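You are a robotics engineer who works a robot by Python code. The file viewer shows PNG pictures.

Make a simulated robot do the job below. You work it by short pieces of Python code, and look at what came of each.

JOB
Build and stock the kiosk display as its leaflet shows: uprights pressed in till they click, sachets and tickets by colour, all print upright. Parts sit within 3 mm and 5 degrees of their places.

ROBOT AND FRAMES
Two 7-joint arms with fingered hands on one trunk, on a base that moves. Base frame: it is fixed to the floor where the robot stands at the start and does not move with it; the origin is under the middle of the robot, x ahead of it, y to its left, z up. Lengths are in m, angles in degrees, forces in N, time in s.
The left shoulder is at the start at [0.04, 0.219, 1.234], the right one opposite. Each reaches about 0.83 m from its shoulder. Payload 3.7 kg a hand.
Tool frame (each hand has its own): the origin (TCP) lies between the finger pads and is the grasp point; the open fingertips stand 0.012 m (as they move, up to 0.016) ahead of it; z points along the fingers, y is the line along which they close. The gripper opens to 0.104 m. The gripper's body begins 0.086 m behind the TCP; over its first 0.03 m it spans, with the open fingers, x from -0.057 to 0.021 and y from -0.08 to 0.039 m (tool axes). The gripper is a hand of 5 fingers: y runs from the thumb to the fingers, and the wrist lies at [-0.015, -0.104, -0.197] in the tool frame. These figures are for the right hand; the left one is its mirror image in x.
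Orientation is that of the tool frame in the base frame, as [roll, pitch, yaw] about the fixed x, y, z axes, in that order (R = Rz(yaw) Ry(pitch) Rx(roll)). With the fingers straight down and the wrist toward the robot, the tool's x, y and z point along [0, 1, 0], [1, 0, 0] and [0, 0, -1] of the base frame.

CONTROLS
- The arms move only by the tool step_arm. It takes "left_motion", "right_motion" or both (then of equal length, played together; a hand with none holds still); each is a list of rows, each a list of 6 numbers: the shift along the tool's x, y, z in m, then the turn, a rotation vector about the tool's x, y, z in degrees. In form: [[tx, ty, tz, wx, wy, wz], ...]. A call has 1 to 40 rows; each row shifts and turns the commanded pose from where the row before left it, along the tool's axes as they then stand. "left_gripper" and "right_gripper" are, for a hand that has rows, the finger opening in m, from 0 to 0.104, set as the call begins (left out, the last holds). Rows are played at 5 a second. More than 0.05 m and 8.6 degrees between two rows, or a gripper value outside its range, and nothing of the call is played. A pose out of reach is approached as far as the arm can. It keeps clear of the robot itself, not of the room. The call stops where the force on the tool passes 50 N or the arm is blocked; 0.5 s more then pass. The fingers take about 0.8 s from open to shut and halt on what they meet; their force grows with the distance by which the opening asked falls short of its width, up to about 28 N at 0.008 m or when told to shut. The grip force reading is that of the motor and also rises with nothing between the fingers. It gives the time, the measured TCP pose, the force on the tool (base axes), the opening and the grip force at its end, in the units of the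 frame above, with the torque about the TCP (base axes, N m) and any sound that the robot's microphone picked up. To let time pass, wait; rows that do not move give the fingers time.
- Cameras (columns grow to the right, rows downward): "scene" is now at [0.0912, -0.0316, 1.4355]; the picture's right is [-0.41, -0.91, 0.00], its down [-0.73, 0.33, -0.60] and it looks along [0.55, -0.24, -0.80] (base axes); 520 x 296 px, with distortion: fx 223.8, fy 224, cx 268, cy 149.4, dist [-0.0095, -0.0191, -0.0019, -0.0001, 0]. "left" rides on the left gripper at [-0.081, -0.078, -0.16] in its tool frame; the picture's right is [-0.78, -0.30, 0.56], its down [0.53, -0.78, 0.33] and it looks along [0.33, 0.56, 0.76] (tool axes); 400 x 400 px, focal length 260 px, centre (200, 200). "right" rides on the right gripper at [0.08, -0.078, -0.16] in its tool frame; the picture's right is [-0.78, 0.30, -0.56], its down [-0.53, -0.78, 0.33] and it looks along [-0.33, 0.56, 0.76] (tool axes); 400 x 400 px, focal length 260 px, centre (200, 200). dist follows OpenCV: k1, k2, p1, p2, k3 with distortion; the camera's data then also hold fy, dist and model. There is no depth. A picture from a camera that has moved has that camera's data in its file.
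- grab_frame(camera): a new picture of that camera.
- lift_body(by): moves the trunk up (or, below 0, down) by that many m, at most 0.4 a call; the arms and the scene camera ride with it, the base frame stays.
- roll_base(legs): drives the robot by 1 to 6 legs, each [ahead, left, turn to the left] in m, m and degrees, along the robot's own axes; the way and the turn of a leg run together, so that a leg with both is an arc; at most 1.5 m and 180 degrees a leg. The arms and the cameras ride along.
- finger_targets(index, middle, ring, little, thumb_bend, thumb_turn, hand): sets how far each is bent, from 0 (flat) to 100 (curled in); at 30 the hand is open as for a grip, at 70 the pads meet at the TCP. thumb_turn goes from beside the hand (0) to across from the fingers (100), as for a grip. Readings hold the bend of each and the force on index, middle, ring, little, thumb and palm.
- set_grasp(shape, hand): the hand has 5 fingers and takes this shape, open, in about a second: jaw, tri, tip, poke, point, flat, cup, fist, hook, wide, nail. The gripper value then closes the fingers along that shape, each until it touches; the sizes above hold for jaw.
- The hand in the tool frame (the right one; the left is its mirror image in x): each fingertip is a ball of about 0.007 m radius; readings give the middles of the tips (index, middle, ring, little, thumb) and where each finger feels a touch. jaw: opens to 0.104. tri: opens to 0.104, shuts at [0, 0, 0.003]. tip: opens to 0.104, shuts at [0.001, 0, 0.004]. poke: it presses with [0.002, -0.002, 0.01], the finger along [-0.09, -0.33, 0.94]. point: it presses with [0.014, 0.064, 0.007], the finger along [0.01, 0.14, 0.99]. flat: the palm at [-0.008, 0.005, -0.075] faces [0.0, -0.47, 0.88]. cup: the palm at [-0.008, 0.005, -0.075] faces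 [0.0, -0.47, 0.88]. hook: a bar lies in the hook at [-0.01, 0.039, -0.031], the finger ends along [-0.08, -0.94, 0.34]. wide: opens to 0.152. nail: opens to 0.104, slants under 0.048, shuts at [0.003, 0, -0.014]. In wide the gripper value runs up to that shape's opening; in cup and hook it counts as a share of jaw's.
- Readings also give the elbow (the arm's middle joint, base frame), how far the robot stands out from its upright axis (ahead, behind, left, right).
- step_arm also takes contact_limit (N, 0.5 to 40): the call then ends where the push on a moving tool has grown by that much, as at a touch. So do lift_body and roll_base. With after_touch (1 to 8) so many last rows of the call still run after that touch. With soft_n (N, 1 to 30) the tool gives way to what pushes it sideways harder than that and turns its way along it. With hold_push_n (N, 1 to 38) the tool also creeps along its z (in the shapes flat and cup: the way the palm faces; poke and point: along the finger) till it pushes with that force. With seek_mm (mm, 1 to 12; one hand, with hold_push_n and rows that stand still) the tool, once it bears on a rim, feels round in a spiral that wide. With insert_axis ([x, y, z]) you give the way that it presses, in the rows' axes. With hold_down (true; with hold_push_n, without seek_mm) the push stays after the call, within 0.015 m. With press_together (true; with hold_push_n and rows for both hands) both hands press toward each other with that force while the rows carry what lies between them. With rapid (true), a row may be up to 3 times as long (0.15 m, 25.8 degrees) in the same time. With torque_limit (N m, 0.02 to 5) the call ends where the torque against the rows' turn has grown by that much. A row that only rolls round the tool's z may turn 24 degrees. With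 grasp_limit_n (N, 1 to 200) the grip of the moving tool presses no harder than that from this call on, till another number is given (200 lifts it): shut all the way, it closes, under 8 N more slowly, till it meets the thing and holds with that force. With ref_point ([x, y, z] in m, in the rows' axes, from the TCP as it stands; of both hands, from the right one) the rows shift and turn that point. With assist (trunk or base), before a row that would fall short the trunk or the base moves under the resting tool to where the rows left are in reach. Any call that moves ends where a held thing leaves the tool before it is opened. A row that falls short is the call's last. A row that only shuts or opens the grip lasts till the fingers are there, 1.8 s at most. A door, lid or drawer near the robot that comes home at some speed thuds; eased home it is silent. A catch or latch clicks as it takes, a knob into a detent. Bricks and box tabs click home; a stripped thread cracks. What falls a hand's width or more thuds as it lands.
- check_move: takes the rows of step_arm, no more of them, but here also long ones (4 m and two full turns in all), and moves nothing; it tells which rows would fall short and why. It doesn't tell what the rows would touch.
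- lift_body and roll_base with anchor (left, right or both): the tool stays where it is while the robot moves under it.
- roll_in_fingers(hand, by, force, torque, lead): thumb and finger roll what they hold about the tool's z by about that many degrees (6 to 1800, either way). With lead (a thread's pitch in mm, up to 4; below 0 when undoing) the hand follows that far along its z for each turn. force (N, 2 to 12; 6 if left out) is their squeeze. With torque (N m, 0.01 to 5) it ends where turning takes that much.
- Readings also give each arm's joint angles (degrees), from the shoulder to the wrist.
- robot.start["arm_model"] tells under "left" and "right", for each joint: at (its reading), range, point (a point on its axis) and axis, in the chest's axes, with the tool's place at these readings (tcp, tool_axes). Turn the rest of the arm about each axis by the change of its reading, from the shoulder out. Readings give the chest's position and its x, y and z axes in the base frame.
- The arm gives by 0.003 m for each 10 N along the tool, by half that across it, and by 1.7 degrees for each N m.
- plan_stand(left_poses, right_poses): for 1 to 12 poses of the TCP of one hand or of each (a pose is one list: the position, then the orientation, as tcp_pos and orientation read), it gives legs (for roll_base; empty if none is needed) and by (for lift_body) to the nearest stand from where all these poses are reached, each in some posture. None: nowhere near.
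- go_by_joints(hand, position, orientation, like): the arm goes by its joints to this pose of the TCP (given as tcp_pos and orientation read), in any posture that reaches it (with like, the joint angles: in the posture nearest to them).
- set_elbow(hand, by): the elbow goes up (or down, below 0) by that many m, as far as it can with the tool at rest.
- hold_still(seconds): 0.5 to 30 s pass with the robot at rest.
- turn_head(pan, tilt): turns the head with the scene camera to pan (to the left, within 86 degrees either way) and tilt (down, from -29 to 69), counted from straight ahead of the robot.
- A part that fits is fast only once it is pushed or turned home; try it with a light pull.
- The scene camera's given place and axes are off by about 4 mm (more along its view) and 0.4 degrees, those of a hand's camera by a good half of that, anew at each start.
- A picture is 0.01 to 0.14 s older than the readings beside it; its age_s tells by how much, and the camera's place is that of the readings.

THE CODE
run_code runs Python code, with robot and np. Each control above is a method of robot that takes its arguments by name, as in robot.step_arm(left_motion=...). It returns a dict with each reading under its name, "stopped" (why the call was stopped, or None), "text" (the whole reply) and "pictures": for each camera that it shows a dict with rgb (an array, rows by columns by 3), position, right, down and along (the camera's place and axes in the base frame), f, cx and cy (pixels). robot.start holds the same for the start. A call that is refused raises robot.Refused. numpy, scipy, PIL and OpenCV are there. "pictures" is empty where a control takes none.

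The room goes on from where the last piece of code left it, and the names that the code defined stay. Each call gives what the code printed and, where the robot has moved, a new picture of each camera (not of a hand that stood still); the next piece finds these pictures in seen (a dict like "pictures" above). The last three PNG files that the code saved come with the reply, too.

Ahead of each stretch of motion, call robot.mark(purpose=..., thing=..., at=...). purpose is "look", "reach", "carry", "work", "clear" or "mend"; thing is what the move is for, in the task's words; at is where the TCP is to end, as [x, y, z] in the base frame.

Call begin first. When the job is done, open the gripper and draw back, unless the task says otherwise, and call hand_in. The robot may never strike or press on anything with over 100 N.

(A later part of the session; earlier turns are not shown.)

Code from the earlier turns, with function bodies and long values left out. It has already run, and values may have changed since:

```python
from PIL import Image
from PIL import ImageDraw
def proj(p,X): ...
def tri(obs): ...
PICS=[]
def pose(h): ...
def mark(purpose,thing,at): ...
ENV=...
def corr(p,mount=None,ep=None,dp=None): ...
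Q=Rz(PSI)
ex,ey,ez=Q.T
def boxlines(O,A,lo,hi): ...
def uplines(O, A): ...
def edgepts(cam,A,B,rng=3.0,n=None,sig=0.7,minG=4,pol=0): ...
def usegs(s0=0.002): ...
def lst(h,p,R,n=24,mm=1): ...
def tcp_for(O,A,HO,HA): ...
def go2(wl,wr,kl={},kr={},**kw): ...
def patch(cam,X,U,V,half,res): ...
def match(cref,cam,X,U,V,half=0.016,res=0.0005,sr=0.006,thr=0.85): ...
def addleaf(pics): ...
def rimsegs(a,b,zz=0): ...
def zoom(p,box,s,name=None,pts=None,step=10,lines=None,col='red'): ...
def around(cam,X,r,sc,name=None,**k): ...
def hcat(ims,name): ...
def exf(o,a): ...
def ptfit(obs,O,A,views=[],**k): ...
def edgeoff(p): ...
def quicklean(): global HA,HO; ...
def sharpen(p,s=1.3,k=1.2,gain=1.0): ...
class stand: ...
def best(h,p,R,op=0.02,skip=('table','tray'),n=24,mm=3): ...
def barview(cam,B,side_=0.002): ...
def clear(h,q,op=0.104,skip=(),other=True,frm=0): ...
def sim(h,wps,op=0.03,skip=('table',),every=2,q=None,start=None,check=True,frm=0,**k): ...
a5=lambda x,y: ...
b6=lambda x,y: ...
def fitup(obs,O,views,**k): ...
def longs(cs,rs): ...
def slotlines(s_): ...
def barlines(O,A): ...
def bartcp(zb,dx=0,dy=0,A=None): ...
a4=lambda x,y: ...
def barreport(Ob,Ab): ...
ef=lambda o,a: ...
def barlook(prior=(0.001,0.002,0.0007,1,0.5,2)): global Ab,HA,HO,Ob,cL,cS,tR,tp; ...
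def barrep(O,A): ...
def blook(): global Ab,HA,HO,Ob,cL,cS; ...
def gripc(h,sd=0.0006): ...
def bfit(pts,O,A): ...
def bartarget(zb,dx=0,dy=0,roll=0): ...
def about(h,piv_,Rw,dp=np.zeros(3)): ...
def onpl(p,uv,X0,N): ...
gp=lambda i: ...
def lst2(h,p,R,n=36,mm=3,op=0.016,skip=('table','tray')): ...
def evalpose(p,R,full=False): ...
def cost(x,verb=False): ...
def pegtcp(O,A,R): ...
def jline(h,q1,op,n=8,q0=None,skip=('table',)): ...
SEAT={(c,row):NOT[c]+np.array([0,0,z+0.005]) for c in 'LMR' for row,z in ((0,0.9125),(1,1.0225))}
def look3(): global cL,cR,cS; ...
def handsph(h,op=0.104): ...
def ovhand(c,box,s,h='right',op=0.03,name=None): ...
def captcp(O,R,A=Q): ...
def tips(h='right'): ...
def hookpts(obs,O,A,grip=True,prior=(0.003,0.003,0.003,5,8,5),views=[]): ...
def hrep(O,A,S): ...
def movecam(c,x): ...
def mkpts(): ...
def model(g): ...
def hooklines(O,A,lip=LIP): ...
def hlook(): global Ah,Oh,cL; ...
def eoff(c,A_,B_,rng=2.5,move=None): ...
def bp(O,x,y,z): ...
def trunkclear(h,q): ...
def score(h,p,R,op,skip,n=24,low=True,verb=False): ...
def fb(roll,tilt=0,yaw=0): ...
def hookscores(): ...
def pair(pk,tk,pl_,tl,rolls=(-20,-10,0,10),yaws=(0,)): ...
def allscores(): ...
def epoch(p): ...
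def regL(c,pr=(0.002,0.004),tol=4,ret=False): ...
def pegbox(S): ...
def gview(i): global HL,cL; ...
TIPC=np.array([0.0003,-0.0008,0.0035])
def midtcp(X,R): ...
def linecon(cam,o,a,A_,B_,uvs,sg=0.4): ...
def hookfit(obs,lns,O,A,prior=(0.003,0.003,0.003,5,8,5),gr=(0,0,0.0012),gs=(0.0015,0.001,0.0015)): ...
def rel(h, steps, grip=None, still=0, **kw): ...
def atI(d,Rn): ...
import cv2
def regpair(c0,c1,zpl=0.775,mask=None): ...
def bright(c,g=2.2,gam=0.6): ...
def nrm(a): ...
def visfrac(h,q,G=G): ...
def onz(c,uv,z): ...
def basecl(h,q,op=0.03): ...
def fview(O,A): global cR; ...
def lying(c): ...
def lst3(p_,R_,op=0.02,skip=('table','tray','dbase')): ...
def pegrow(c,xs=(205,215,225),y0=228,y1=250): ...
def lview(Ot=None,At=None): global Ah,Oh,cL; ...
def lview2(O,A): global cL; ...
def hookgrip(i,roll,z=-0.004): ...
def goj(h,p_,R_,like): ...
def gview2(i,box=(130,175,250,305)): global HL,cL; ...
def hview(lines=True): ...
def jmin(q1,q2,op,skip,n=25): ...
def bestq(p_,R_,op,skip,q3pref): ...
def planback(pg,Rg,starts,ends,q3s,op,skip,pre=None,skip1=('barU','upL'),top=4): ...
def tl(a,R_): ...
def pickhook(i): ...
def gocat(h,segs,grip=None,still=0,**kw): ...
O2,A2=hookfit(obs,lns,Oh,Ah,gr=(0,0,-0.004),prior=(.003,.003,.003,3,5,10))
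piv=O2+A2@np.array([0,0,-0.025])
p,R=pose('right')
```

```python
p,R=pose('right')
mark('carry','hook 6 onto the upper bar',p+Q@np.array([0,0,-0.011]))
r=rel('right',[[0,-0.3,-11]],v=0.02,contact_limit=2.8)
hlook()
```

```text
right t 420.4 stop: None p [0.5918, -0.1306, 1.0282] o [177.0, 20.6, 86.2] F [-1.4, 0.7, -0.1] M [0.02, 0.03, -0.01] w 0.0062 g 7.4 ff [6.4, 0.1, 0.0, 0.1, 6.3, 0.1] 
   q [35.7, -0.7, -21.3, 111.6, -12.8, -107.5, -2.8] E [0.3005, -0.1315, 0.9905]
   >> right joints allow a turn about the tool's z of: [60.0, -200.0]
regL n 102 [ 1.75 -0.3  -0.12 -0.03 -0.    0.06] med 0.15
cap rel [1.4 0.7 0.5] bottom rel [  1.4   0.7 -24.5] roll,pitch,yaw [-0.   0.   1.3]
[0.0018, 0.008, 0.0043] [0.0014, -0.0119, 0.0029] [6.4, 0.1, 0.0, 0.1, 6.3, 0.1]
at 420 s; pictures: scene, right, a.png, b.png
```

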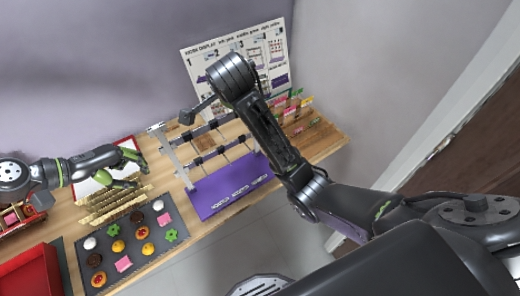

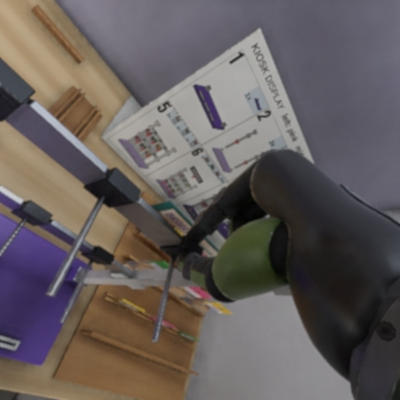

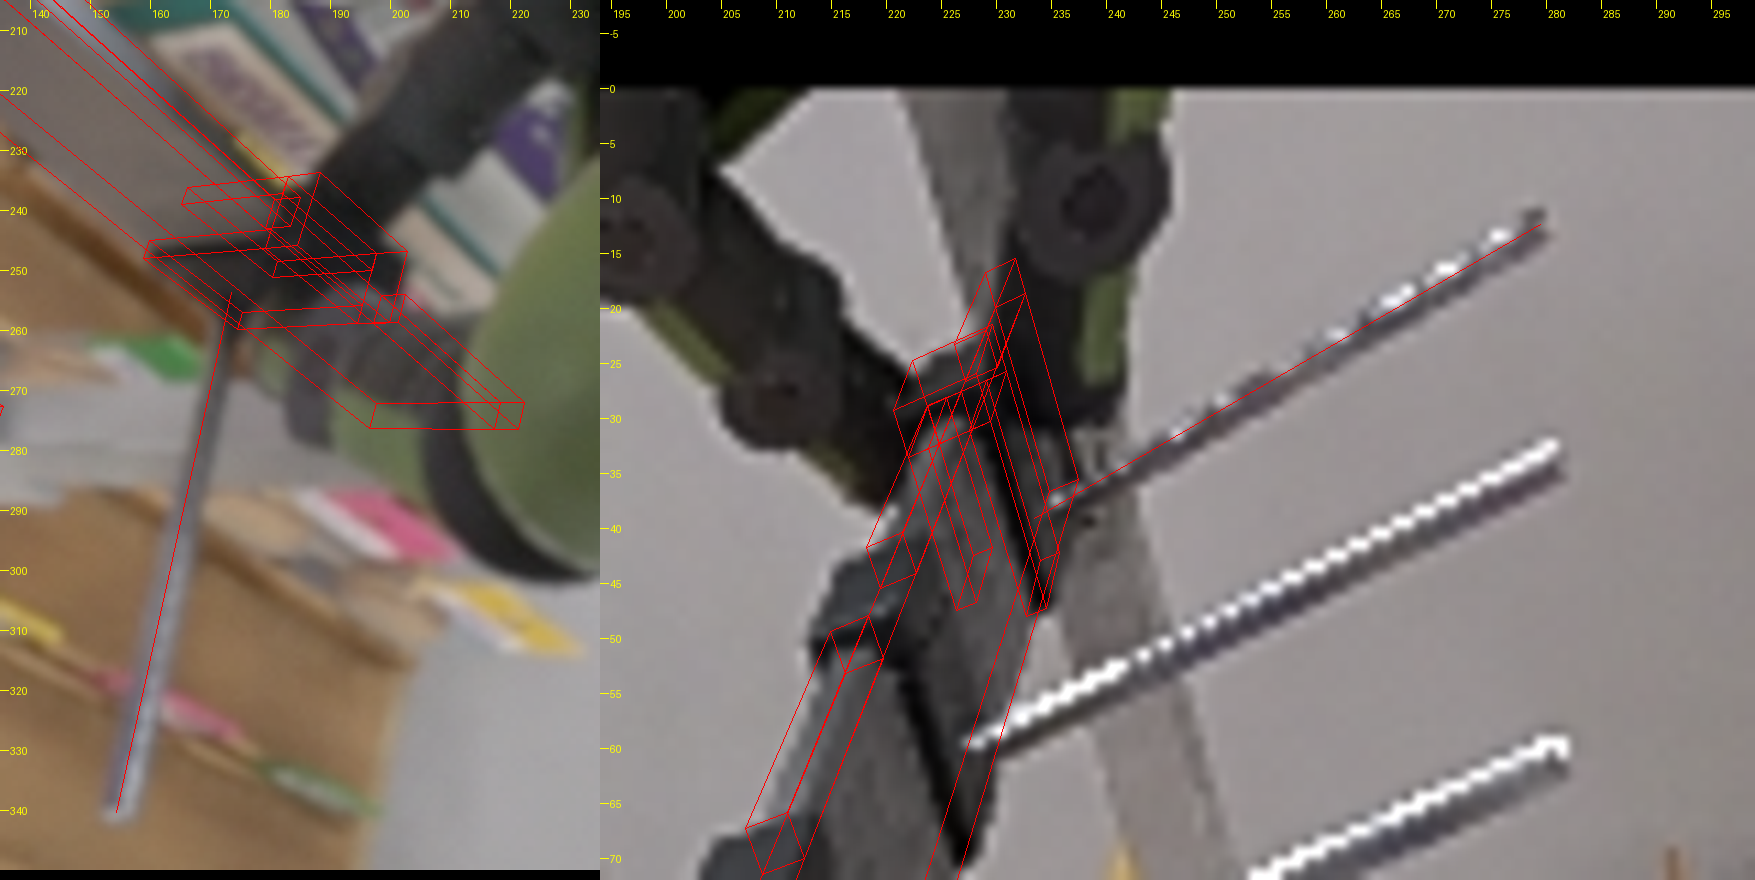

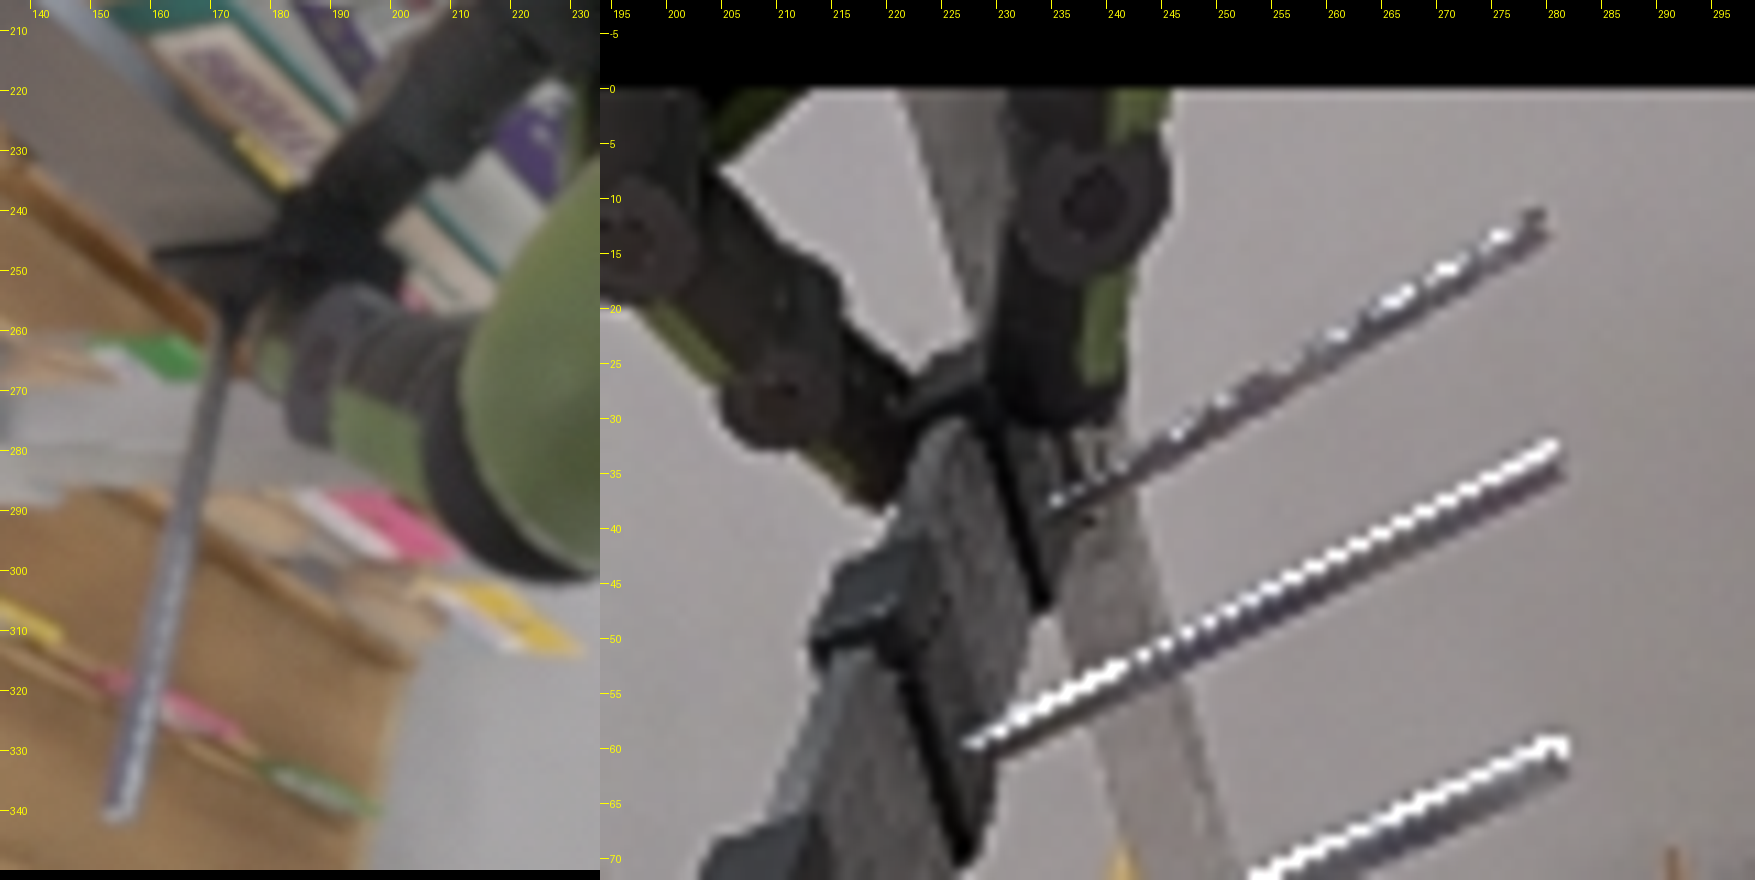

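```python
for i,c in enumerate(PICS):
    if c['t']>140 and c['cam']!='scene':
        print(i,c['cam'][0],round(c['t']),np.round(c['tcp'][0],3) if c['cam']=='right' else '',end=' | ')
print(); print(PICS[-1]['tcp'])
```

```text
124 l 140  | 126 r 140 [ 0.505 -0.259  0.786] | 127 l 141  | 129 r 141 [ 0.505 -0.259  0.786] | 130 l 144  | 132 r 144 [ 0.508 -0.256  0.843] | 133 l 148  | 135 r 148 [ 0.523 -0.255  0.815] | 136 l 154  | 138 r 154 [ 0.517 -0.253  0.808] | 139 l 156  | 141 r 156 [ 0.519 -0.256  0.805] | 142 l 158  | 144 r 158 [ 0.519 -0.255  0.806] | 145 l 159  | 147 r 159 [ 0.518 -0.255  0.806] | 148 l 160  | 150 r 160 [ 0.518 -0.255  0.806] | 151 l 163  | 153 r 163 [ 0.528 -0.256  0.811] | 154 l 164  | 156 r 164 [ 0.526 -0.256  0.803] | 157 l 165  | 159 r 165 [ 0.528 -0.257  0.803] | 160 l 167  | 162 r 167 [ 0.526 -0.256  0.803] | 163 l 168  | 165 r 168 [ 0.526 -0.257  0.811] | 166 l 169  | 168 r 169 [ 0.527 -0.257  0.811] | 169 l 173  | 171 r 173 [0.582 0.011 0.941] | 172 l 174  | 174 r 174 [0.59  0.006 0.938] | 175 l 176  | 177 r 176 [0.592 0.008 0.922] | 178 l 180  | 180 r 180 [0.56  0.006 0.94 ] | 181 l 182  | 183 r 182 [0.468 0.047 0.938] | 184 l 190  | 186 r 190 [ 0.525 -0.304  0.82 ] | 187 l 192  | 189 r 192 [ 0.528 -0.305  0.806] | 190 l 194  | 192 r 194 [ 0.527 -0.305  0.808] | 193 l 197  | 195 r 197 [ 0.528 -0.306  0.804] | 196 l 199  | 198 r 199 [ 0.528 -0.306  0.803] | 199 l 200  | 201 r 200 [ 0.526 -0.305  0.814] | 202 l 201  | 204 r 201 [ 0.526 -0.305  0.814] | 205 l 204  | 207 r 204 [ 0.527 -0.306  0.811] | 208 l 207  | 210 r 207 [ 0.529 -0.248  0.804] | 211 l 208  | 213 r 208 [ 0.528 -0.248  0.801] | 214 l 208  | 216 r 208 [ 0.528 -0.248  0.801] | 217 l 209  | 219 r 209 [ 0.529 -0.246  0.803] | 220 l 210  | 222 r 210 [ 0.528 -0.247  0.803] | 223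 l 212  | 225 r 212 [ 0.526 -0.249  0.804] | 226 l 213  | 228 r 213 [ 0.526 -0.249  0.812] | 229 l 214  | 231 r 214 [ 0.528 -0.246  0.818] | 232 l 217  | 234 r 217 [ 0.575 -0.061  0.94 ] | 235 l 219  | 237 r 219 [ 0.588 -0.061  0.938] | 238 l 220  | 240 r 220 [ 0.589 -0.062  0.933] | 241 l 222  | 243 r 222 [ 0.588 -0.06   0.926] | 244 l 224  | 246 r 224 [ 0.588 -0.061  0.939] | 247 l 228  | 249 r 228 [ 0.522 -0.349  0.82 ] | 250 l 230  | 252 r 230 [ 0.526 -0.35   0.809] | 253 l 235  | 255 r 235 [ 0.528 -0.249  0.805] | 256 l 237  | 258 r 237 [ 0.528 -0.246  0.804] | 259 l 238  | 261 r 238 [ 0.53  -0.248  0.814] | 262 l 240  | 264 r 240 [ 0.522 -0.217  0.897] | 265 l 240  | 267 r 240 [ 0.522 -0.217  0.897] | 269 r 246 [ 0.361 -0.151  0.824] | 270 r 250 [ 0.118 -0.276  0.6  ] | 271 r 266 [ 0.117 -0.276  0.339] | 272 r 281 [ 0.117 -0.277  0.128] | 273 r 286 [ 0.088 -0.286  0.032] | 274 r 288 [ 0.092 -0.285  0.011] | 275 r 290 [ 0.091 -0.283  0.012] | 276 r 292 [ 0.09  -0.286  0.018] | 277 r 296 [ 0.09  -0.286  0.018] | 278 r 304 [ 0.09  -0.286  0.486] | 279 l 304  | 280 l 311  | 282 r 311 [ 0.491 -0.188  0.806] | 283 l 313  | 285 r 313 [ 0.49  -0.184  0.794] | 286 l 314  | 288 r 314 [ 0.49  -0.188  0.795] | 289 l 317  | 291 r 317 [ 0.49  -0.186  0.794] | 292 l 322  | 294 r 322 [ 0.496 -0.164  0.804] | 295 l 324  | 297 r 324 [ 0.498 -0.172  0.79 ] | 298 l 326  | 300 r 326 [ 0.497 -0.17   0.79 ] | 301 r 327 [ 0.498 -0.17   0.798] | 302 r 329 [ 0.498 -0.17   0.798] | 303 l 335  | 305 r 335 [ 0.57  -0.131  0.937] | 306 l 336  | 308 r 336 [ 0.582 -0.134  0.935] | 309 l 338  | 311 r 338 [ 0.584 -0.13   0.93 ] | 312 l 340  | 314 r 340 [ 0.584 -0.13   0.927] | 315 l 344  | 317 r 344 [ 0.584 -0.132  0.932] | 318 l 349  | 320 r 349 [ 0.526 -0.395  0.849] | 321 l 352  | 323 r 352 [ 0.525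 -0.395  0.8  ] | 324 l 355  | 326 r 355 [ 0.525 -0.394  0.799] | 327 r 357 [ 0.525 -0.393  0.831] | 328 l 362  | 330 r 362 [0.58  0.011 1.046] | 331 l 364  | 333 r 364 [0.597 0.016 1.044] | 334 l 365  | 336 r 365 [0.595 0.012 1.044] | 337 l 366  | 339 r 366 [0.594 0.012 1.035] | 340 l 370  | 342 r 370 [0.595 0.013 1.05 ] | 343 l 377  | 345 r 377 [ 0.522 -0.437  0.851] | 346 l 382  | 348 r 382 [ 0.523 -0.441  0.801] | 349 l 387  | 351 r 387 [ 0.58  -0.061  1.047] | 352 l 389  | 354 r 389 [ 0.591 -0.059  1.044] | 355 l 390  | 357 r 390 [ 0.593 -0.058  1.036] | 358 l 392  | 360 r 392 [ 0.592 -0.059  1.025] | 361 l 395  | 363 r 395 [ 0.48  -0.024  1.061] | 364 l 400  | 366 r 400 [ 0.522 -0.482  0.851] | 367 l 406  | 369 r 406 [ 0.521 -0.485  0.801] | 370 l 408  | 372 r 408 [ 0.524 -0.485  0.847] | 373 r 410 [ 0.524 -0.485  0.846] | 374 l 415  | 376 r 415 [ 0.576 -0.127  1.046] | 377 l 416  | 379 r 416 [ 0.583 -0.13   1.048] | 380 l 418  | 382 r 418 [ 0.591 -0.133  1.046] | 383 l 419  | 385 r 419 [ 0.591 -0.131  1.038] | 386 l 420  | 388 r 420 [ 0.592 -0.131  1.028] | 
(array([ 0.5918, -0.1306,  1.0282]), array([[ 0.062 ,  0.9977,  0.0289],
       [ 0.934 , -0.0478, -0.3541],
       [-0.3518,  0.049 , -0.9348]]))
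at 420 s; pictures: none, as the robot has not moved
```

```python
def warp(c,O,U,V,ur,vr,s=4,step=10,gain=None):
    us=np.arange(ur[0],ur[1],1/s); vs=np.arange(vr[0],vr[1],1/s)
    X=O+(us[None,:,None]*U+vs[:,None,None]*V)/1e3
    uv=proj(c,X.reshape(-1,3)).reshape(len(vs),len(us),2)-0.5
    im=Image.fromarray(cv2.remap(c['rgb'],uv[...,0].astype(np.float32),uv[...,1].astype(np.float32),cv2.INTER_CUBIC)); d=ImageDraw.Draw(im)
    for u in range(int(np.ceil(ur[0]/step))*step,int(ur[1]),step):
        d.line([((u-ur[0])*s,0),((u-ur[0])*s,8)],fill='yellow'); d.text(((u-ur[0])*s+2,8),str(u),fill='yellow')
        for v in range(int(np.ceil(vr[0]/step))*step,int(vr[1]),step): d.ellipse([(u-ur[0])*s-1,(v-vr[0])*s-1,(u-ur[0])*s+1,(v-vr[0])*s+1],fill='red')
    for v in range(int(np.ceil(vr[0]/step))*step,int(vr[1]),step): d.text((2,(v-vr[0])*s-5),str(v),fill='yellow')
    return im
ims=[]
for il,ir in ((367,369),(306,308)):
    c=bright(corr(PICS[il]),1.5,0.8); p_,R_=PICS[ir]['tcp']
    ims.append(warp(c,p_+R_[:,0]*0.0,R_[:,1],R_[:,2],(-130,80),(-220,30),s=4,step=20))
    print(R_.T@(c['position']-p_))
hcat(ims,'a.png')
```

```text
[ 0.5951 -0.0274 -0.5347]
[ 0.0688 -0.3861 -0.1767]
at 420 s; pictures: a.png
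```

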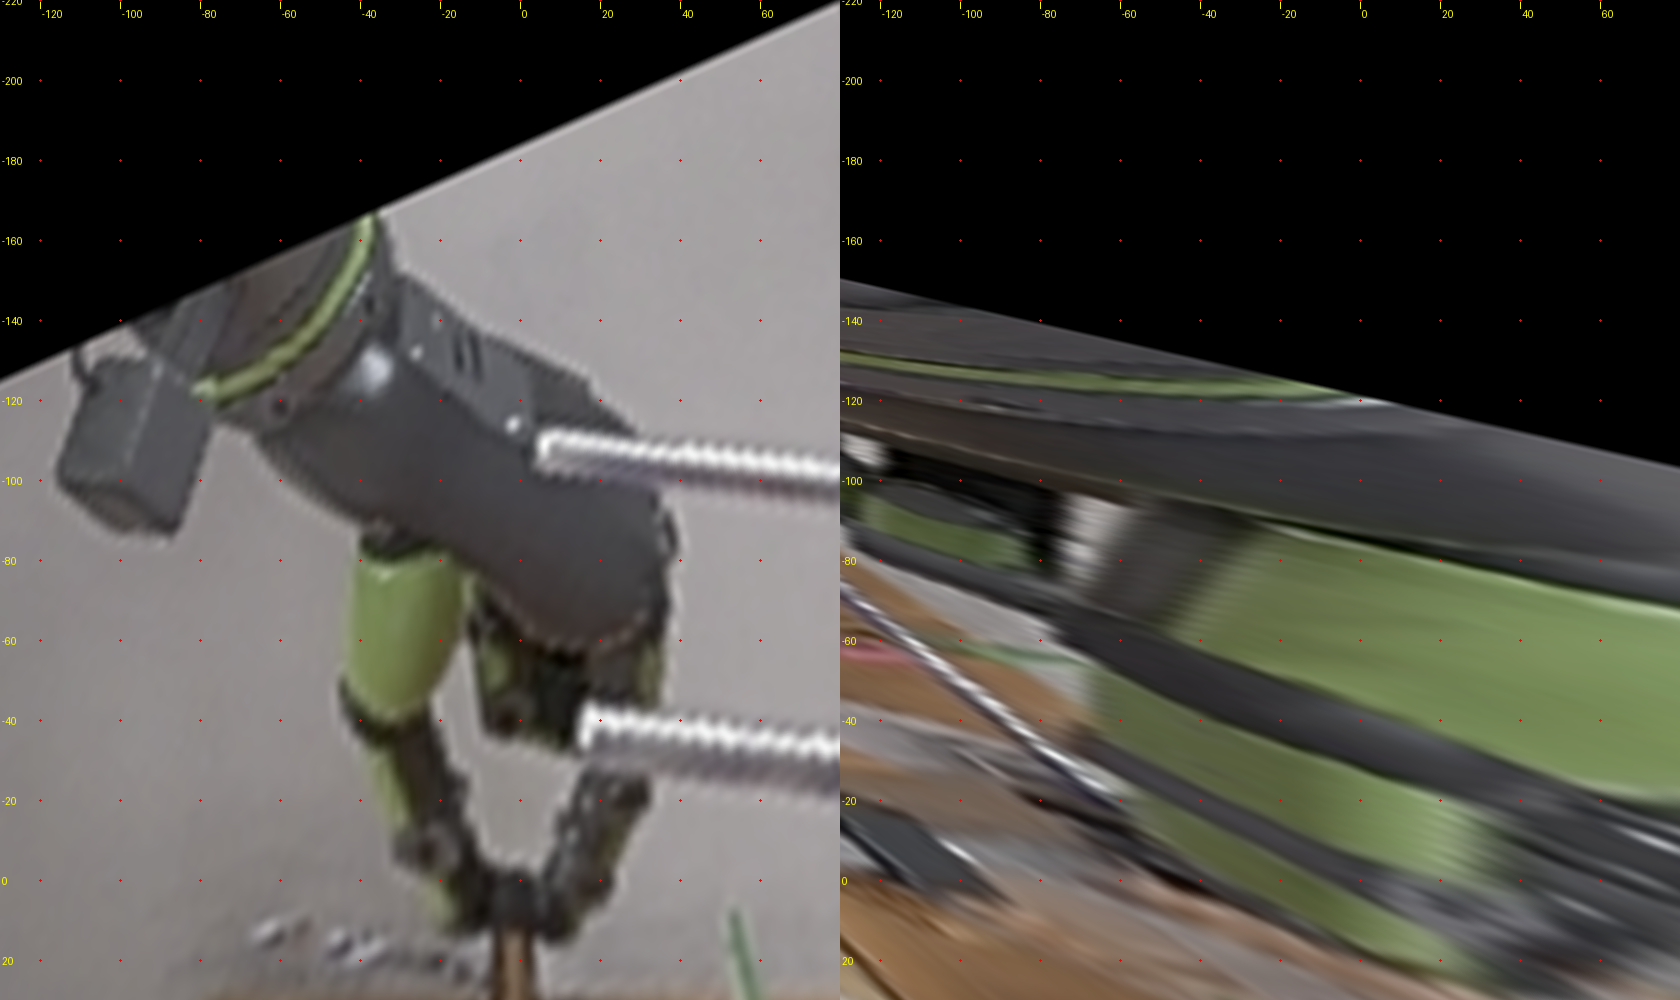

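```python
ims=[zoom(bright(corr(PICS[i]),1.3,0.85),(40,0,320,220),3,step=20) for i in (320,323)]
hcat(ims,'a.png')
ims=[zoom(bright(corr(PICS[i]),1.3,0.85),(40,0,320,220),3,step=20) for i in (345,348)]
hcat(ims,'b.png')
c=corr(PICS[361]); zoom(c,(200,60,330,170),9,name='c.png')
```

```text
at 420 s; pictures: a.png, b.png, c.png
```

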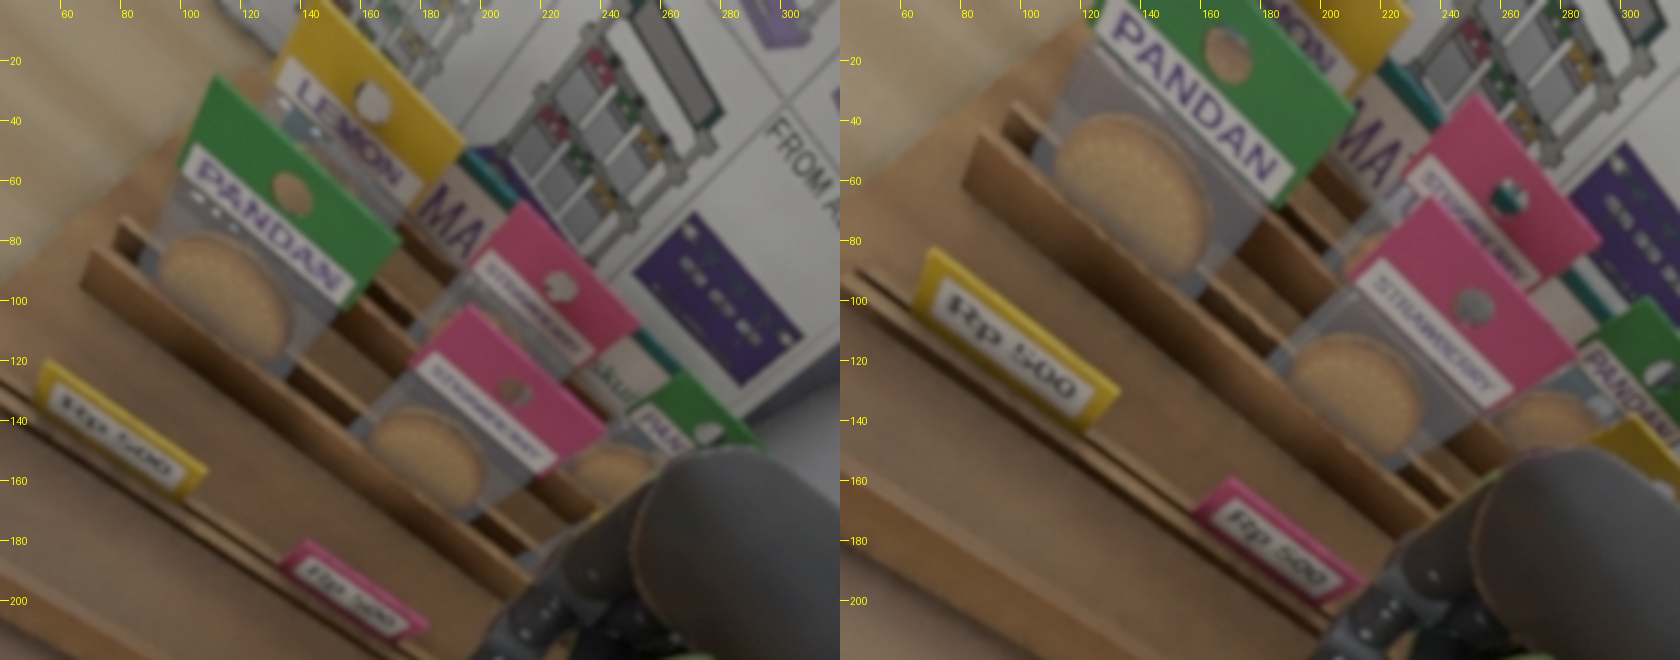

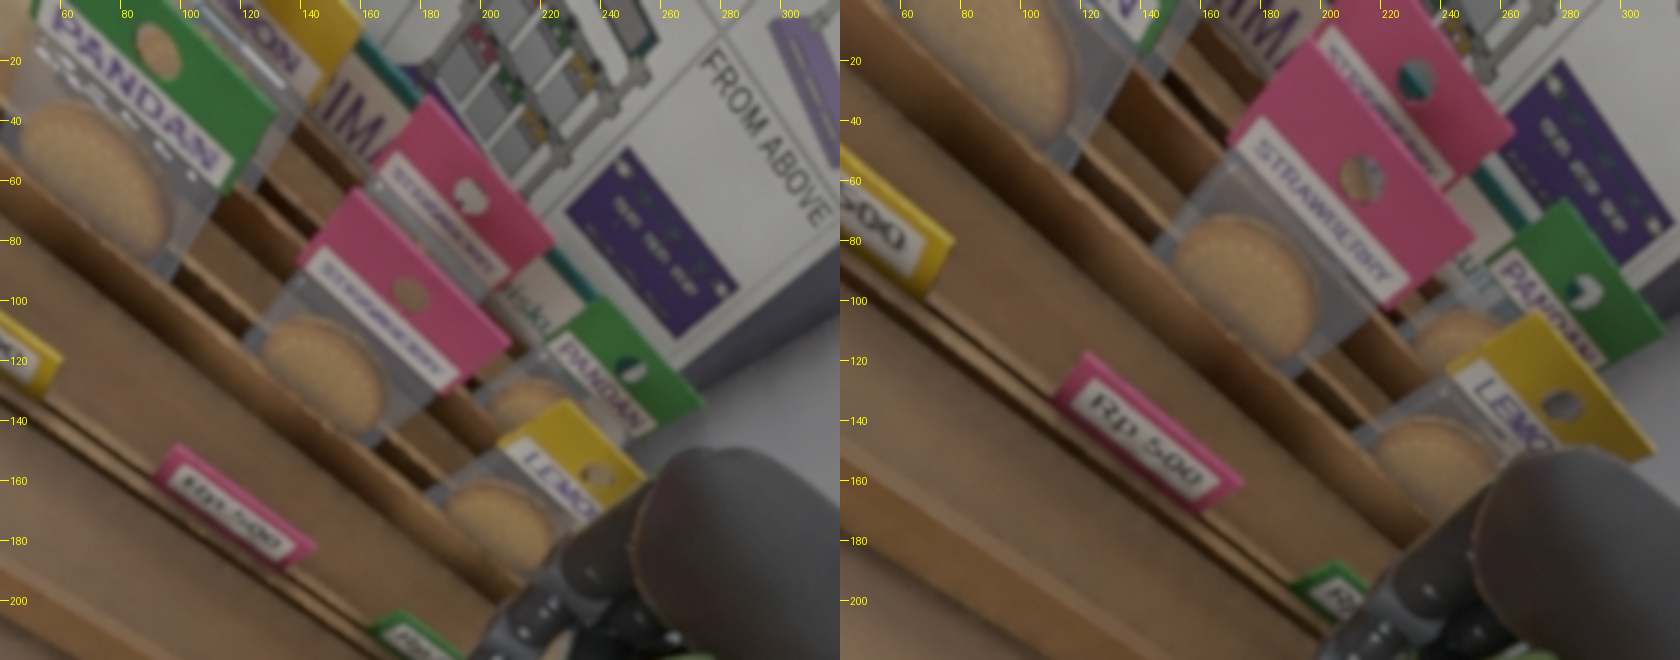

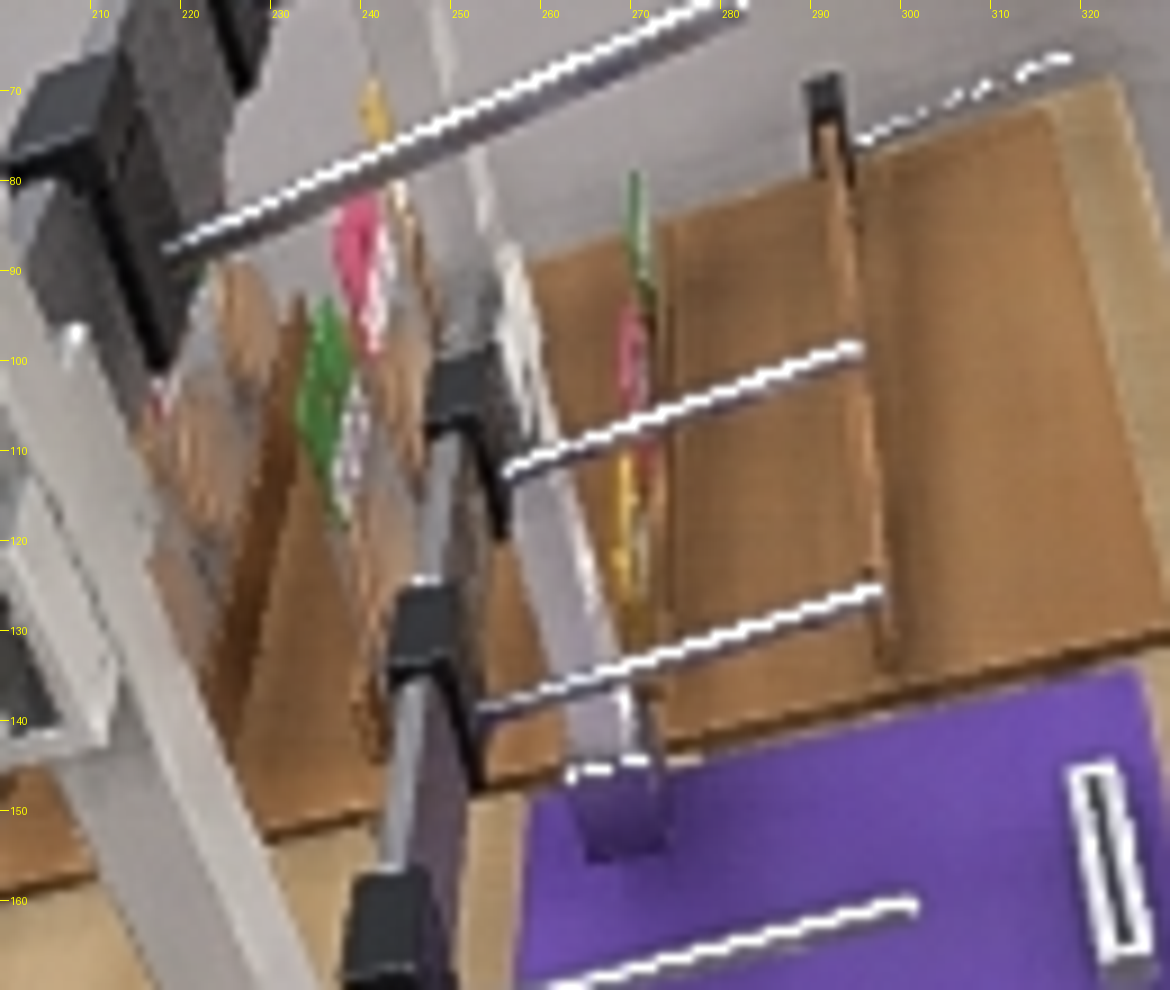

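```python
C={i:corr(PICS[i]) for i in (320,323,345,348,366,369,372)}
f=lambda x,y,o=0:((x-o)/3+40,y/3)
D={'p1':{'TL':{320:f(470,304),323:f(1430,195,840),345:f(357,187),348:f(1307,39,840)},'TR':{320:f(607,430),323:f(1579,354,840),345:f(512,343),348:f(1476,236,840)},
 'BL':{320:f(408,360),323:f(1347,272,840),345:f(296,259),348:f(1226,138,840)},'BR':{320:f(543,477),323:f(1487,412,840),345:f(446,396),348:f(1391,313,840)},
 'H':{320:f(515,392),323:f(1474,306,840),345:f(411,295),348:f(1362,178,840)}},
 'g1':{'TR':{320:f(402,240),323:f(1356,114,840),345:f(277,114)},'H':{320:f(293,194),323:f(1228,55,840),345:f(159,52)},'BR':{320:f(347,312),323:f(1278,210,840),345:f(226,195)}},
 'p2':{'TL':{320:f(523,200),323:f(1474,90,840),345:f(431,96)},'TR':{320:f(641,326),323:f(1602,240,840),345:f(556,241),348:f(1517,130,840)},'H':{320:f(561,287),323:f(1510,197,840),345:f(471,197),348:f(1417,80,840)}},
 'g2':{'TL':{320:f(683,370),323:f(1646,296,840),345:f(604,294),348:f(1563,198,840)},'TR':{345:f(704,403),348:f(1667,334,840)},'H':{320:f(708,434),323:f(1660,375,840),345:f(630,370),348:f(1584,292,840)}},
 'y1':{'TL':{323:f(1633,413,840),345:f(568,398),348:f(1538,309,840)},'H':{345:f(597,474),348:f(1564,405,840)}}}
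for s_,d in D.items():
    for n,o in d.items():
        X,res=tri([(C[i],uv) for i,uv in o.items()]); print(s_,n,X.round(4),np.abs(res).max())
c=C[348]; hcat([warp(bright(C[348],1.3,0.85),np.array([0.640,-0.377,0.847]),-ey,-ez,(-45,45),(-25,95),s=8),warp(bright(C[323],1.3,0.85),np.array([0.640,-0.377,0.847]),-ey,-ez,(-45,45),(-25,95),s=8)],'a.png')
```

```text
p1 TL [ 0.6415 -0.3466  0.8591] 1.52
p1 TR [ 0.6391 -0.4057  0.8594] 0.76
p1 BL [ 0.6394 -0.3455  0.8281] 1.07
p1 BR [ 0.6396 -0.4071  0.8255] 1.25
p1 H [ 0.637  -0.3752  0.8487] 0.55
g1 TR [ 0.6397 -0.321   0.8607] 1.38
g1 H [ 0.6407 -0.2915  0.8482] 1.48
g1 BR [ 0.637  -0.3211  0.8301] 1.42
p2 TL [ 0.7019 -0.3485  0.8592] 0.52
p2 TR [ 0.6911 -0.4058  0.8629] 0.89
p2 H [ 0.6956 -0.3775  0.8491] 0.68
g2 TL [ 0.6939 -0.4314  0.8606] 0.81
g2 TR [ 0.6944 -0.4918  0.8601] 0.6
g2 H [ 0.6967 -0.4632  0.8461] 0.91
y1 TL [ 0.6379 -0.4312  0.8596] 0.71
y1 H [ 0.6317 -0.4574  0.8503] 0.72
at 420 s; pictures: a.png
```

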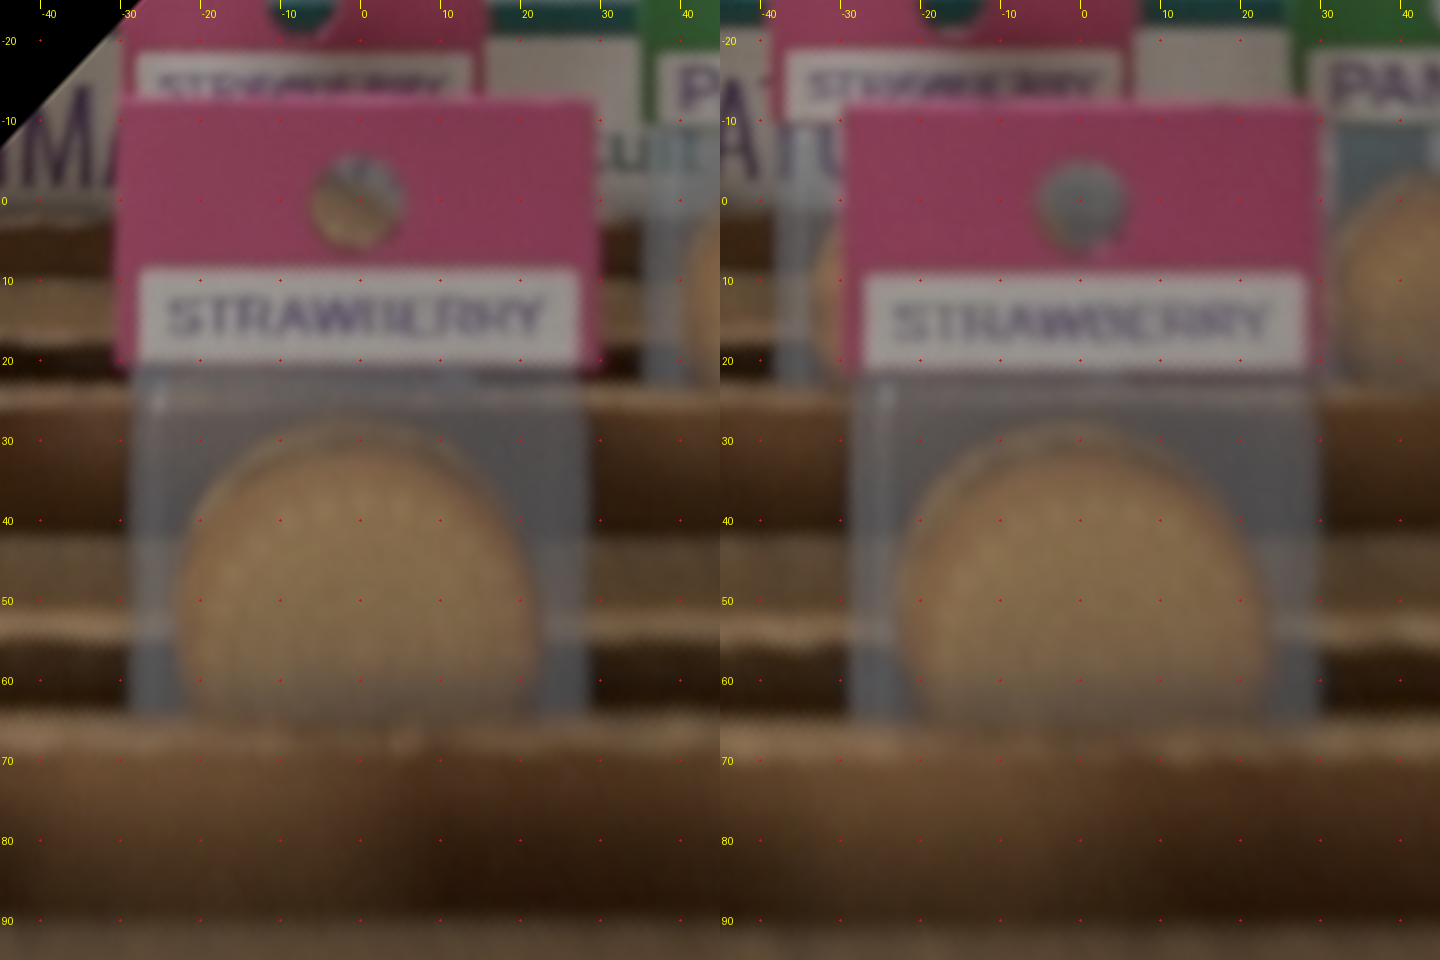

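```python
ENV['pegR1']=pegbox(SEAT[('R',1)]); ENV.pop('hook5',None)
SH={'p1':np.array([0.640,-0.3765,0.8472]),'g1':np.array([0.643,-0.292,0.8472]),'y1':np.array([0.6365,-0.461,0.8472]),'y2':np.array([0.703,-0.294,0.8472]),'p2':np.array([0.700,-0.378,0.8472]),'g2':np.array([0.6965,-0.463,0.8472])}
SP={'H':(0,0,0),'TL':(0,.03,.012),'TR':(0,-.03,.012),'BL':(0,.03,-.0215),'BR':(0,-.03,-.0215)}
def saclines(O,A):
    th=np.linspace(0,2*np.pi,17); Cc=[O+A@np.array([0,0.006*np.cos(t),0.006*np.sin(t)]) for t in th]
    return boxlines(O,A,(-0.0007,-.03,-.0215),(0.0007,.03,.012))+boxlines(O,A,(-0.004,-.029,-.082),(0.004,.029,-.0215))+list(zip(Cc[:-1],Cc[1:]))
GP=np.array([0,-0.018,-0.007])
def sacgrip(H,roll,tilt=0):
    A=tl(tilt,Q); R_=tl(tilt,fb(roll)); return midtcp(H+A@GP,R_),R_
def pegpt(S_,x): return S_+Q@np.array([x,0,-0.0185+(-0.005-x)*5.5/59.5])
print(TIPC, ENV['tray'], ENV['tickets'])
for n,col in (('p1','L'),('g1','M'),('y1','R')):
    for roll in (-20,-10,0,10):
        print(n,'roll',roll,'pick'); lst3(*sacgrip(SH[n],roll),0.02,skip=('table','tray'))
```

```text
19 [ 0.38 -0.16  1.1 ] (0.05, 'tickets:12') 0.2
    [ 65  -4  82  52 149  64 109] 14 [ 0.38 -0.16  1.1 ] (0.05, 'tickets:12') 0.2
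p1 roll 10 pick
    [ 60  42 -66  41  99 -43 -25] 38 [ 0.27 -0.34  1.12] (0.005, 'post:32') 0.29
    [ 60  42 -66  41 -81  43 155] 17 [ 0.27 -0.34  1.12] (0.005, 'post:32') 0.29
    [ 54  39 -49  41  85 -48 -25] 38 [ 0.27 -0.33  1.1 ] (0.014, 'post:25') 0.28
    [ 54  39 -49  41 -95  48 155] 17 [ 0.27 -0.33  1.1 ] (0.014, 'post:25') 0.28
    [ 50  36 -32  41  72 -54 -26] 38 [ 0.27 -0.32  1.08] (0.023, 'post:25') 0.268
    [  50   36  -32   41 -108   54  154] 18 [ 0.27 -0.32  1.08] (0.023, 'post:25') 0.268
    [ 48  31 -16  41  59 -59 -29] 38 [ 0.28 -0.3   1.06] (0.037, 'post:25') 0.255
    [  48   31  -16   41 -121   59  151] 21 [ 0.28 -0.3   1.06] (0.037, 'post:25') 0.255
    [ 47  26  -2  41  47 -63 -33] 38 [ 0.29 -0.28  1.05] (0.048, 'tickets:12') 0.242
    [  47   26   -2   41 -133   63  147] 24 [ 0.29 -0.28  1.05] (0.048, 'tickets:12') 0.242
    [ 47  21  12  41  35 -66 -37] 38 [ 0.3  -0.26  1.05] (0.048, 'tickets:12') 0.23
    [  47   21   12   41 -145   66  143] 18 [ 0.3  -0.26  1.05] (0.048, 'tickets:12') 0.23
    [ 49  16  26  41  23 -69 -42] 38 [ 0.31 -0.25  1.05] (0.048, 'tickets:12') 0.221
    [  49   16   26   41 -157   69  138] 6 [ 0.31 -0.25  1.05] (0.049, 'tickets:12') 0.221
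    [ 52  12  39  41  11 -70 -48] 35 [ 0.33 -0.23  1.06] (0.049, 'tickets:12') 0.216
    [ 56   9  53  41  -2 -71 -53] 31 [ 0.34 -0.22  1.07] (0.049, 'tickets:12') 0.214
    [ 60   6  66  41 -14 -70 -59] 29 [ 0.36 -0.21  1.08] (0.049, 'tickets:12') 0.217
    [ 65   5  80  41 -26 -68 -64] 27 [ 0.37 -0.21  1.1 ] (0.05, 'tickets:12') 0.221
    [ 65   5  80  41 154  68 116] 9 [ 0.37 -0.21  1.1 ] (0.05, 'tickets:12') 0.221
    [ 70   4  94  41 -38 -66 -69] 27 [ 0.38 -0.21  1.12] (0.05, 'tickets:12') 0.228
    [ 70   4  94  41 142  66 111] 21 [ 0.38 -0.21  1.12] (0.05, 'tickets:12') 0.228
g1 roll -20 pick
g1 roll -10 pick
g1 roll 0 pick
    [ 49  42 -55  69  55 -47  11] 65 [ 0.25 -0.33  1.08] (0.005, 'upR:22') 0.28
    [  49   42  -55   69 -125   47 -169] 3 [ 0.25 -0.33  1.08] (0.005, 'upR:22') 0.28
    [ 42  36 -38  69  47 -54   4] 59 [ 0.24 -0.31  1.05] (0.005, 'upR:22') 0.257
    [ 37  29 -23  69  39 -60  -4] 52 [ 0.25 -0.28  1.02] (0.005, 'upR:22') 0.229
    [ 34  22  -9  69  30 -65 -12] 44 [ 0.26 -0.25  1.  ] (0.004, 'upR:22') 0.199
    [  34   22   -9   69 -150   65  168] 3 [ 0.26 -0.25  1.  ] (0.004, 'upR:22') 0.199
    [ 34  13   4  69  22 -69 -20] 36 [ 0.27 -0.21  0.99] (0.004, 'upR:22') 0.171
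    [  34   13    4   69 -158   69  160] 5 [ 0.27 -0.21  0.99] (0.004, 'upR:22') 0.171
    [ 36   5  16  69  12 -71 -29] 28 [ 0.29 -0.18  0.99] (0.004, 'upR:22') 0.148
    [ 39  -2  29  69   3 -73 -38] 20 [ 0.31 -0.14  1.  ] (0.003, 'upR:22') 0.133
    [ 43  -9  42  69  -6 -72 -47] 14 [ 0.33 -0.11  1.01] (0.003, 'upR:22') 0.13
    [ 50 -14  56  69 -16 -71 -56] 8 [ 0.36 -0.09  1.04] (0.003, 'upR:22') 0.135
    [ 57 -18  70  69 -25 -68 -65] 5 [ 0.38 -0.08  1.07] (0.003, 'upR:22') 0.147
    [ 57 -18  70  69 155  68 115] 5 [ 0.38 -0.08  1.07] (0.003, 'upR:22') 0.147
    [ 66 -20  86  69 -34 -63 -74] 3 [ 0.39 -0.07  1.11] (0.003, 'upR:22') 0.162
    [ 66 -20  86  69 146  63 106] 3 [ 0.39 -0.07  1.11] (0.003, 'upR:22') 0.162
g1 roll 10 pick
    [ 51  43 -57  62  74 -44   1] 60 [ 0.25 -0.34  1.09] (0.006, 'post:32') 0.284
    [ 44  38 -40  62  64 -51  -3] 60 [ 0.25 -0.32  1.06] (0.025, 'post:32') 0.265
    [ 39  32 -24  62  54 -58  -8] 54 [ 0.25 -0.29  1.03] (0.033, 'upR:22') 0.241
    [ 37  25 -10  62  44 -64 -14] 47 [ 0.26 -0.26  1.01] (0.033, 'upR:22') 0.215
    [  37   25  -10   62 -136   64  166] 6 [ 0.26 -0.26  1.01] (0.033, 'upR:22') 0.215
    [ 36  17   4  62  34 -69 -21] 40 [ 0.27 -0.23  1.  ] (0.032, 'upR:22') 0.191
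    [  36   17    4   62 -146   69  159] 12 [ 0.27 -0.23  1.  ] (0.032, 'upR:22') 0.191
    [ 38  10  16  62  24 -73 -28] 32 [ 0.29 -0.2   1.  ] (0.032, 'upR:22') 0.17
    [  38   10   16   62 -156   73  152] 7 [ 0.29 -0.2   1.  ] (0.032, 'upR:22') 0.17
    [ 41   3  29  62  13 -75 -36] 25 [ 0.31 -0.17  1.01] (0.032, 'upR:22') 0.156
    [ 45  -3  42  62   3 -77 -44] 19 [ 0.33 -0.15  1.02] (0.032, 'upR:22') 0.152
    [ 51  -8  56  62  -8 -76 -52] 14 [ 0.35 -0.13  1.04] (0.031, 'upR:22') 0.155
    [ 57 -12  70  62 -19 -74 -61] 11 [ 0.37 -0.11  1.07] (0.031, 'upR:22') 0.163
    [ 65 -13  84  62 -29 -71 -68] 9 [ 0.39 -0.11  1.1 ] (0.031, 'upR:22') 0.176
    [ 65 -13  84  62 151  71 112] 9 [ 0.39 -0.11  1.1 ] (0.031, 'upR:22') 0.176
y1 roll -20 pick
    [ 57  43 -64  47  55 -37  -8] 44 [ 0.26 -0.34  1.11] (0.003, 'post:32') 0.29
    [ 51  40 -46  47  46 -42 -14] 44 [ 0.26 -0.33  1.09] (0.013, 'post:25') 0.278
    [  51   40  -46   47 -134   42  166] 5 [ 0.26 -0.33  1.09] (0.013, 'post:25') 0.278
    [ 47  35 -29  47  38 -46 -21] 44 [ 0.26 -0.31  1.07] (0.025, 'post:25') 0.262
    [  47   35  -29   47 -142   46  159] 12 [ 0.26 -0.31  1.07] (0.025, 'post:25') 0.262
    [ 44  30 -14  47  29 -49 -28] 44 [ 0.27 -0.29  1.05] (0.042, 'post:25') 0.246
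    [  44   30  -14   47 -151   49  152] 12 [ 0.27 -0.29  1.05] (0.042, 'post:25') 0.246
    [ 43  24   0  47  20 -52 -35] 44 [ 0.28 -0.27  1.04] (0.046, 'tickets:12') 0.229
    [  43   24    0   47 -160   52  145] 3 [ 0.28 -0.27  1.04] (0.046, 'tickets:12') 0.229
    [ 44  18  14  47  10 -53 -42] 41 [ 0.3  -0.25  1.03] (0.046, 'tickets:12') 0.215
    [ 46  13  27  47   1 -54 -50] 36 [ 0.31 -0.23  1.04] (0.046, 'tickets:12') 0.205
    [ 50   8  40  47  -8 -54 -58] 31 [ 0.33 -0.21  1.04] (0.047, 'tickets:12') 0.199
    [ 54   4  54  47 -17 -52 -65] 27 [ 0.35 -0.19  1.06] (0.047, 'tickets:12') 0.198
    [ 59   2  67  47 -26 -50 -72] 24 [ 0.36 -0.19  1.08] (0.047, 'tickets:12') 0.202
    [ 59   2  67  47 154  50 108] 10 [ 0.36 -0.19  1.08] (0.047, 'tickets:12') 0.202
    [ 64   0  81  47 -35 -47 -80] 22 [ 0.38 -0.18  1.1 ] (0.047, 'tickets:12') 0.209
    [ 64   0  81  47 145  47 100] 18 [ 0.38 -0.18  1.1 ] (0.048, 'tickets:12') 0.209
y1 roll -10 pick
    [ 68  43 -87  36  96 -32 -25] 33 [ 0.28 -0.34  1.14] (0.002, 'post:32') 0.296
    [ 68  43 -87  36 -84  32 155] 17 [ 0.28 -0.34  1.14] (0.002, 'post:32') 0.296
    [ 62  42 -68  36  82 -37 -25] 33 [ 0.28 -0.34  1.12] (0.007, 'post:32') 0.291
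    [ 62  42 -68  36 -98  37 155] 17 [ 0.28 -0.34  1.12] (0.007, 'post:32') 0.291
    [ 57  39 -51  36  69 -41 -27] 33 [ 0.28 -0.33  1.11] (0.015, 'post:25') 0.283
    [  57   39  -51   36 -111   41  153] 19 [ 0.28 -0.33  1.11] (0.015, 'post:25') 0.283
    [ 53  36 -34  36  57 -46 -30] 33 [ 0.28 -0.32  1.09] (0.023, 'post:25') 0.273
    [  53   36  -34   36 -123   46  150] 22 [ 0.28 -0.32  1.09] (0.023, 'post:25') 0.273
    [ 51  32 -19  36  46 -49 -34] 33 [ 0.28 -0.31  1.08] (0.034, 'post:25') 0.262
    [  51   32  -19   36 -134   49  146] 26 [ 0.28 -0.31  1.08] (0.034, 'post:25') 0.262
    [ 50  28  -4  36  34 -52 -39] 33 [ 0.29 -0.29  1.07] (0.046, 'tickets:12') 0.251
    [  50   28   -4   36 -146   52  141] 18 [ 0.29 -0.29  1.07] (0.046, 'tickets:12') 0.251
    [ 50  23  10  36  23 -55 -44] 33 [ 0.3  -0.27  1.06] (0.046, 'tickets:12') 0.241
    [  50   23   10   36 -157   55  136] 7 [ 0.3  -0.27  1.06] (0.046, 'tickets:12') 0.241
    [ 51  19  24  36  12 -56 -50] 33 [ 0.32 -0.26  1.06] (0.046, 'tickets:12') 0.233
    [ 54  15  38  36   1 -57 -55] 33 [ 0.33 -0.25  1.07] (0.046, 'tickets:12') 0.229
    [ 57  12  51  36 -10 -56 -61] 33 [ 0.34 -0.24  1.08] (0.047, 'tickets:12') 0.227
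    [ 61  10  65  36 -21 -55 -67] 32 [ 0.35 -0.23  1.09] (0.047, 'tickets:12') 0.228
    [ 61  10  65  36 159  55 113] 5 [ 0.35 -0.23  1.09] (0.047, 'tickets:12') 0.228
    [ 65   8  79  36 -32 -53 -72] 31 [ 0.36 -0.22  1.11] (0.047, 'tickets:12') 0.231
    [ 65   8  79  36 148  53 108] 16 [ 0.36 -0.22  1.11] (0.048, 'rwall:21') 0.231
    [ 70   8  92  36 -43 -50 -77] 30 [ 0.37 -0.22  1.12] (0.048, 'rwall:21') 0.237
    [ 70   8  92  36 137  50 103] 27 [ 0.37 -0.22  1.12] (0.047, 'rwall:21') 0.237
y1 roll 0 pick
y1 roll 10 pick
at 420 s; pictures: none, as the robot has not moved
```

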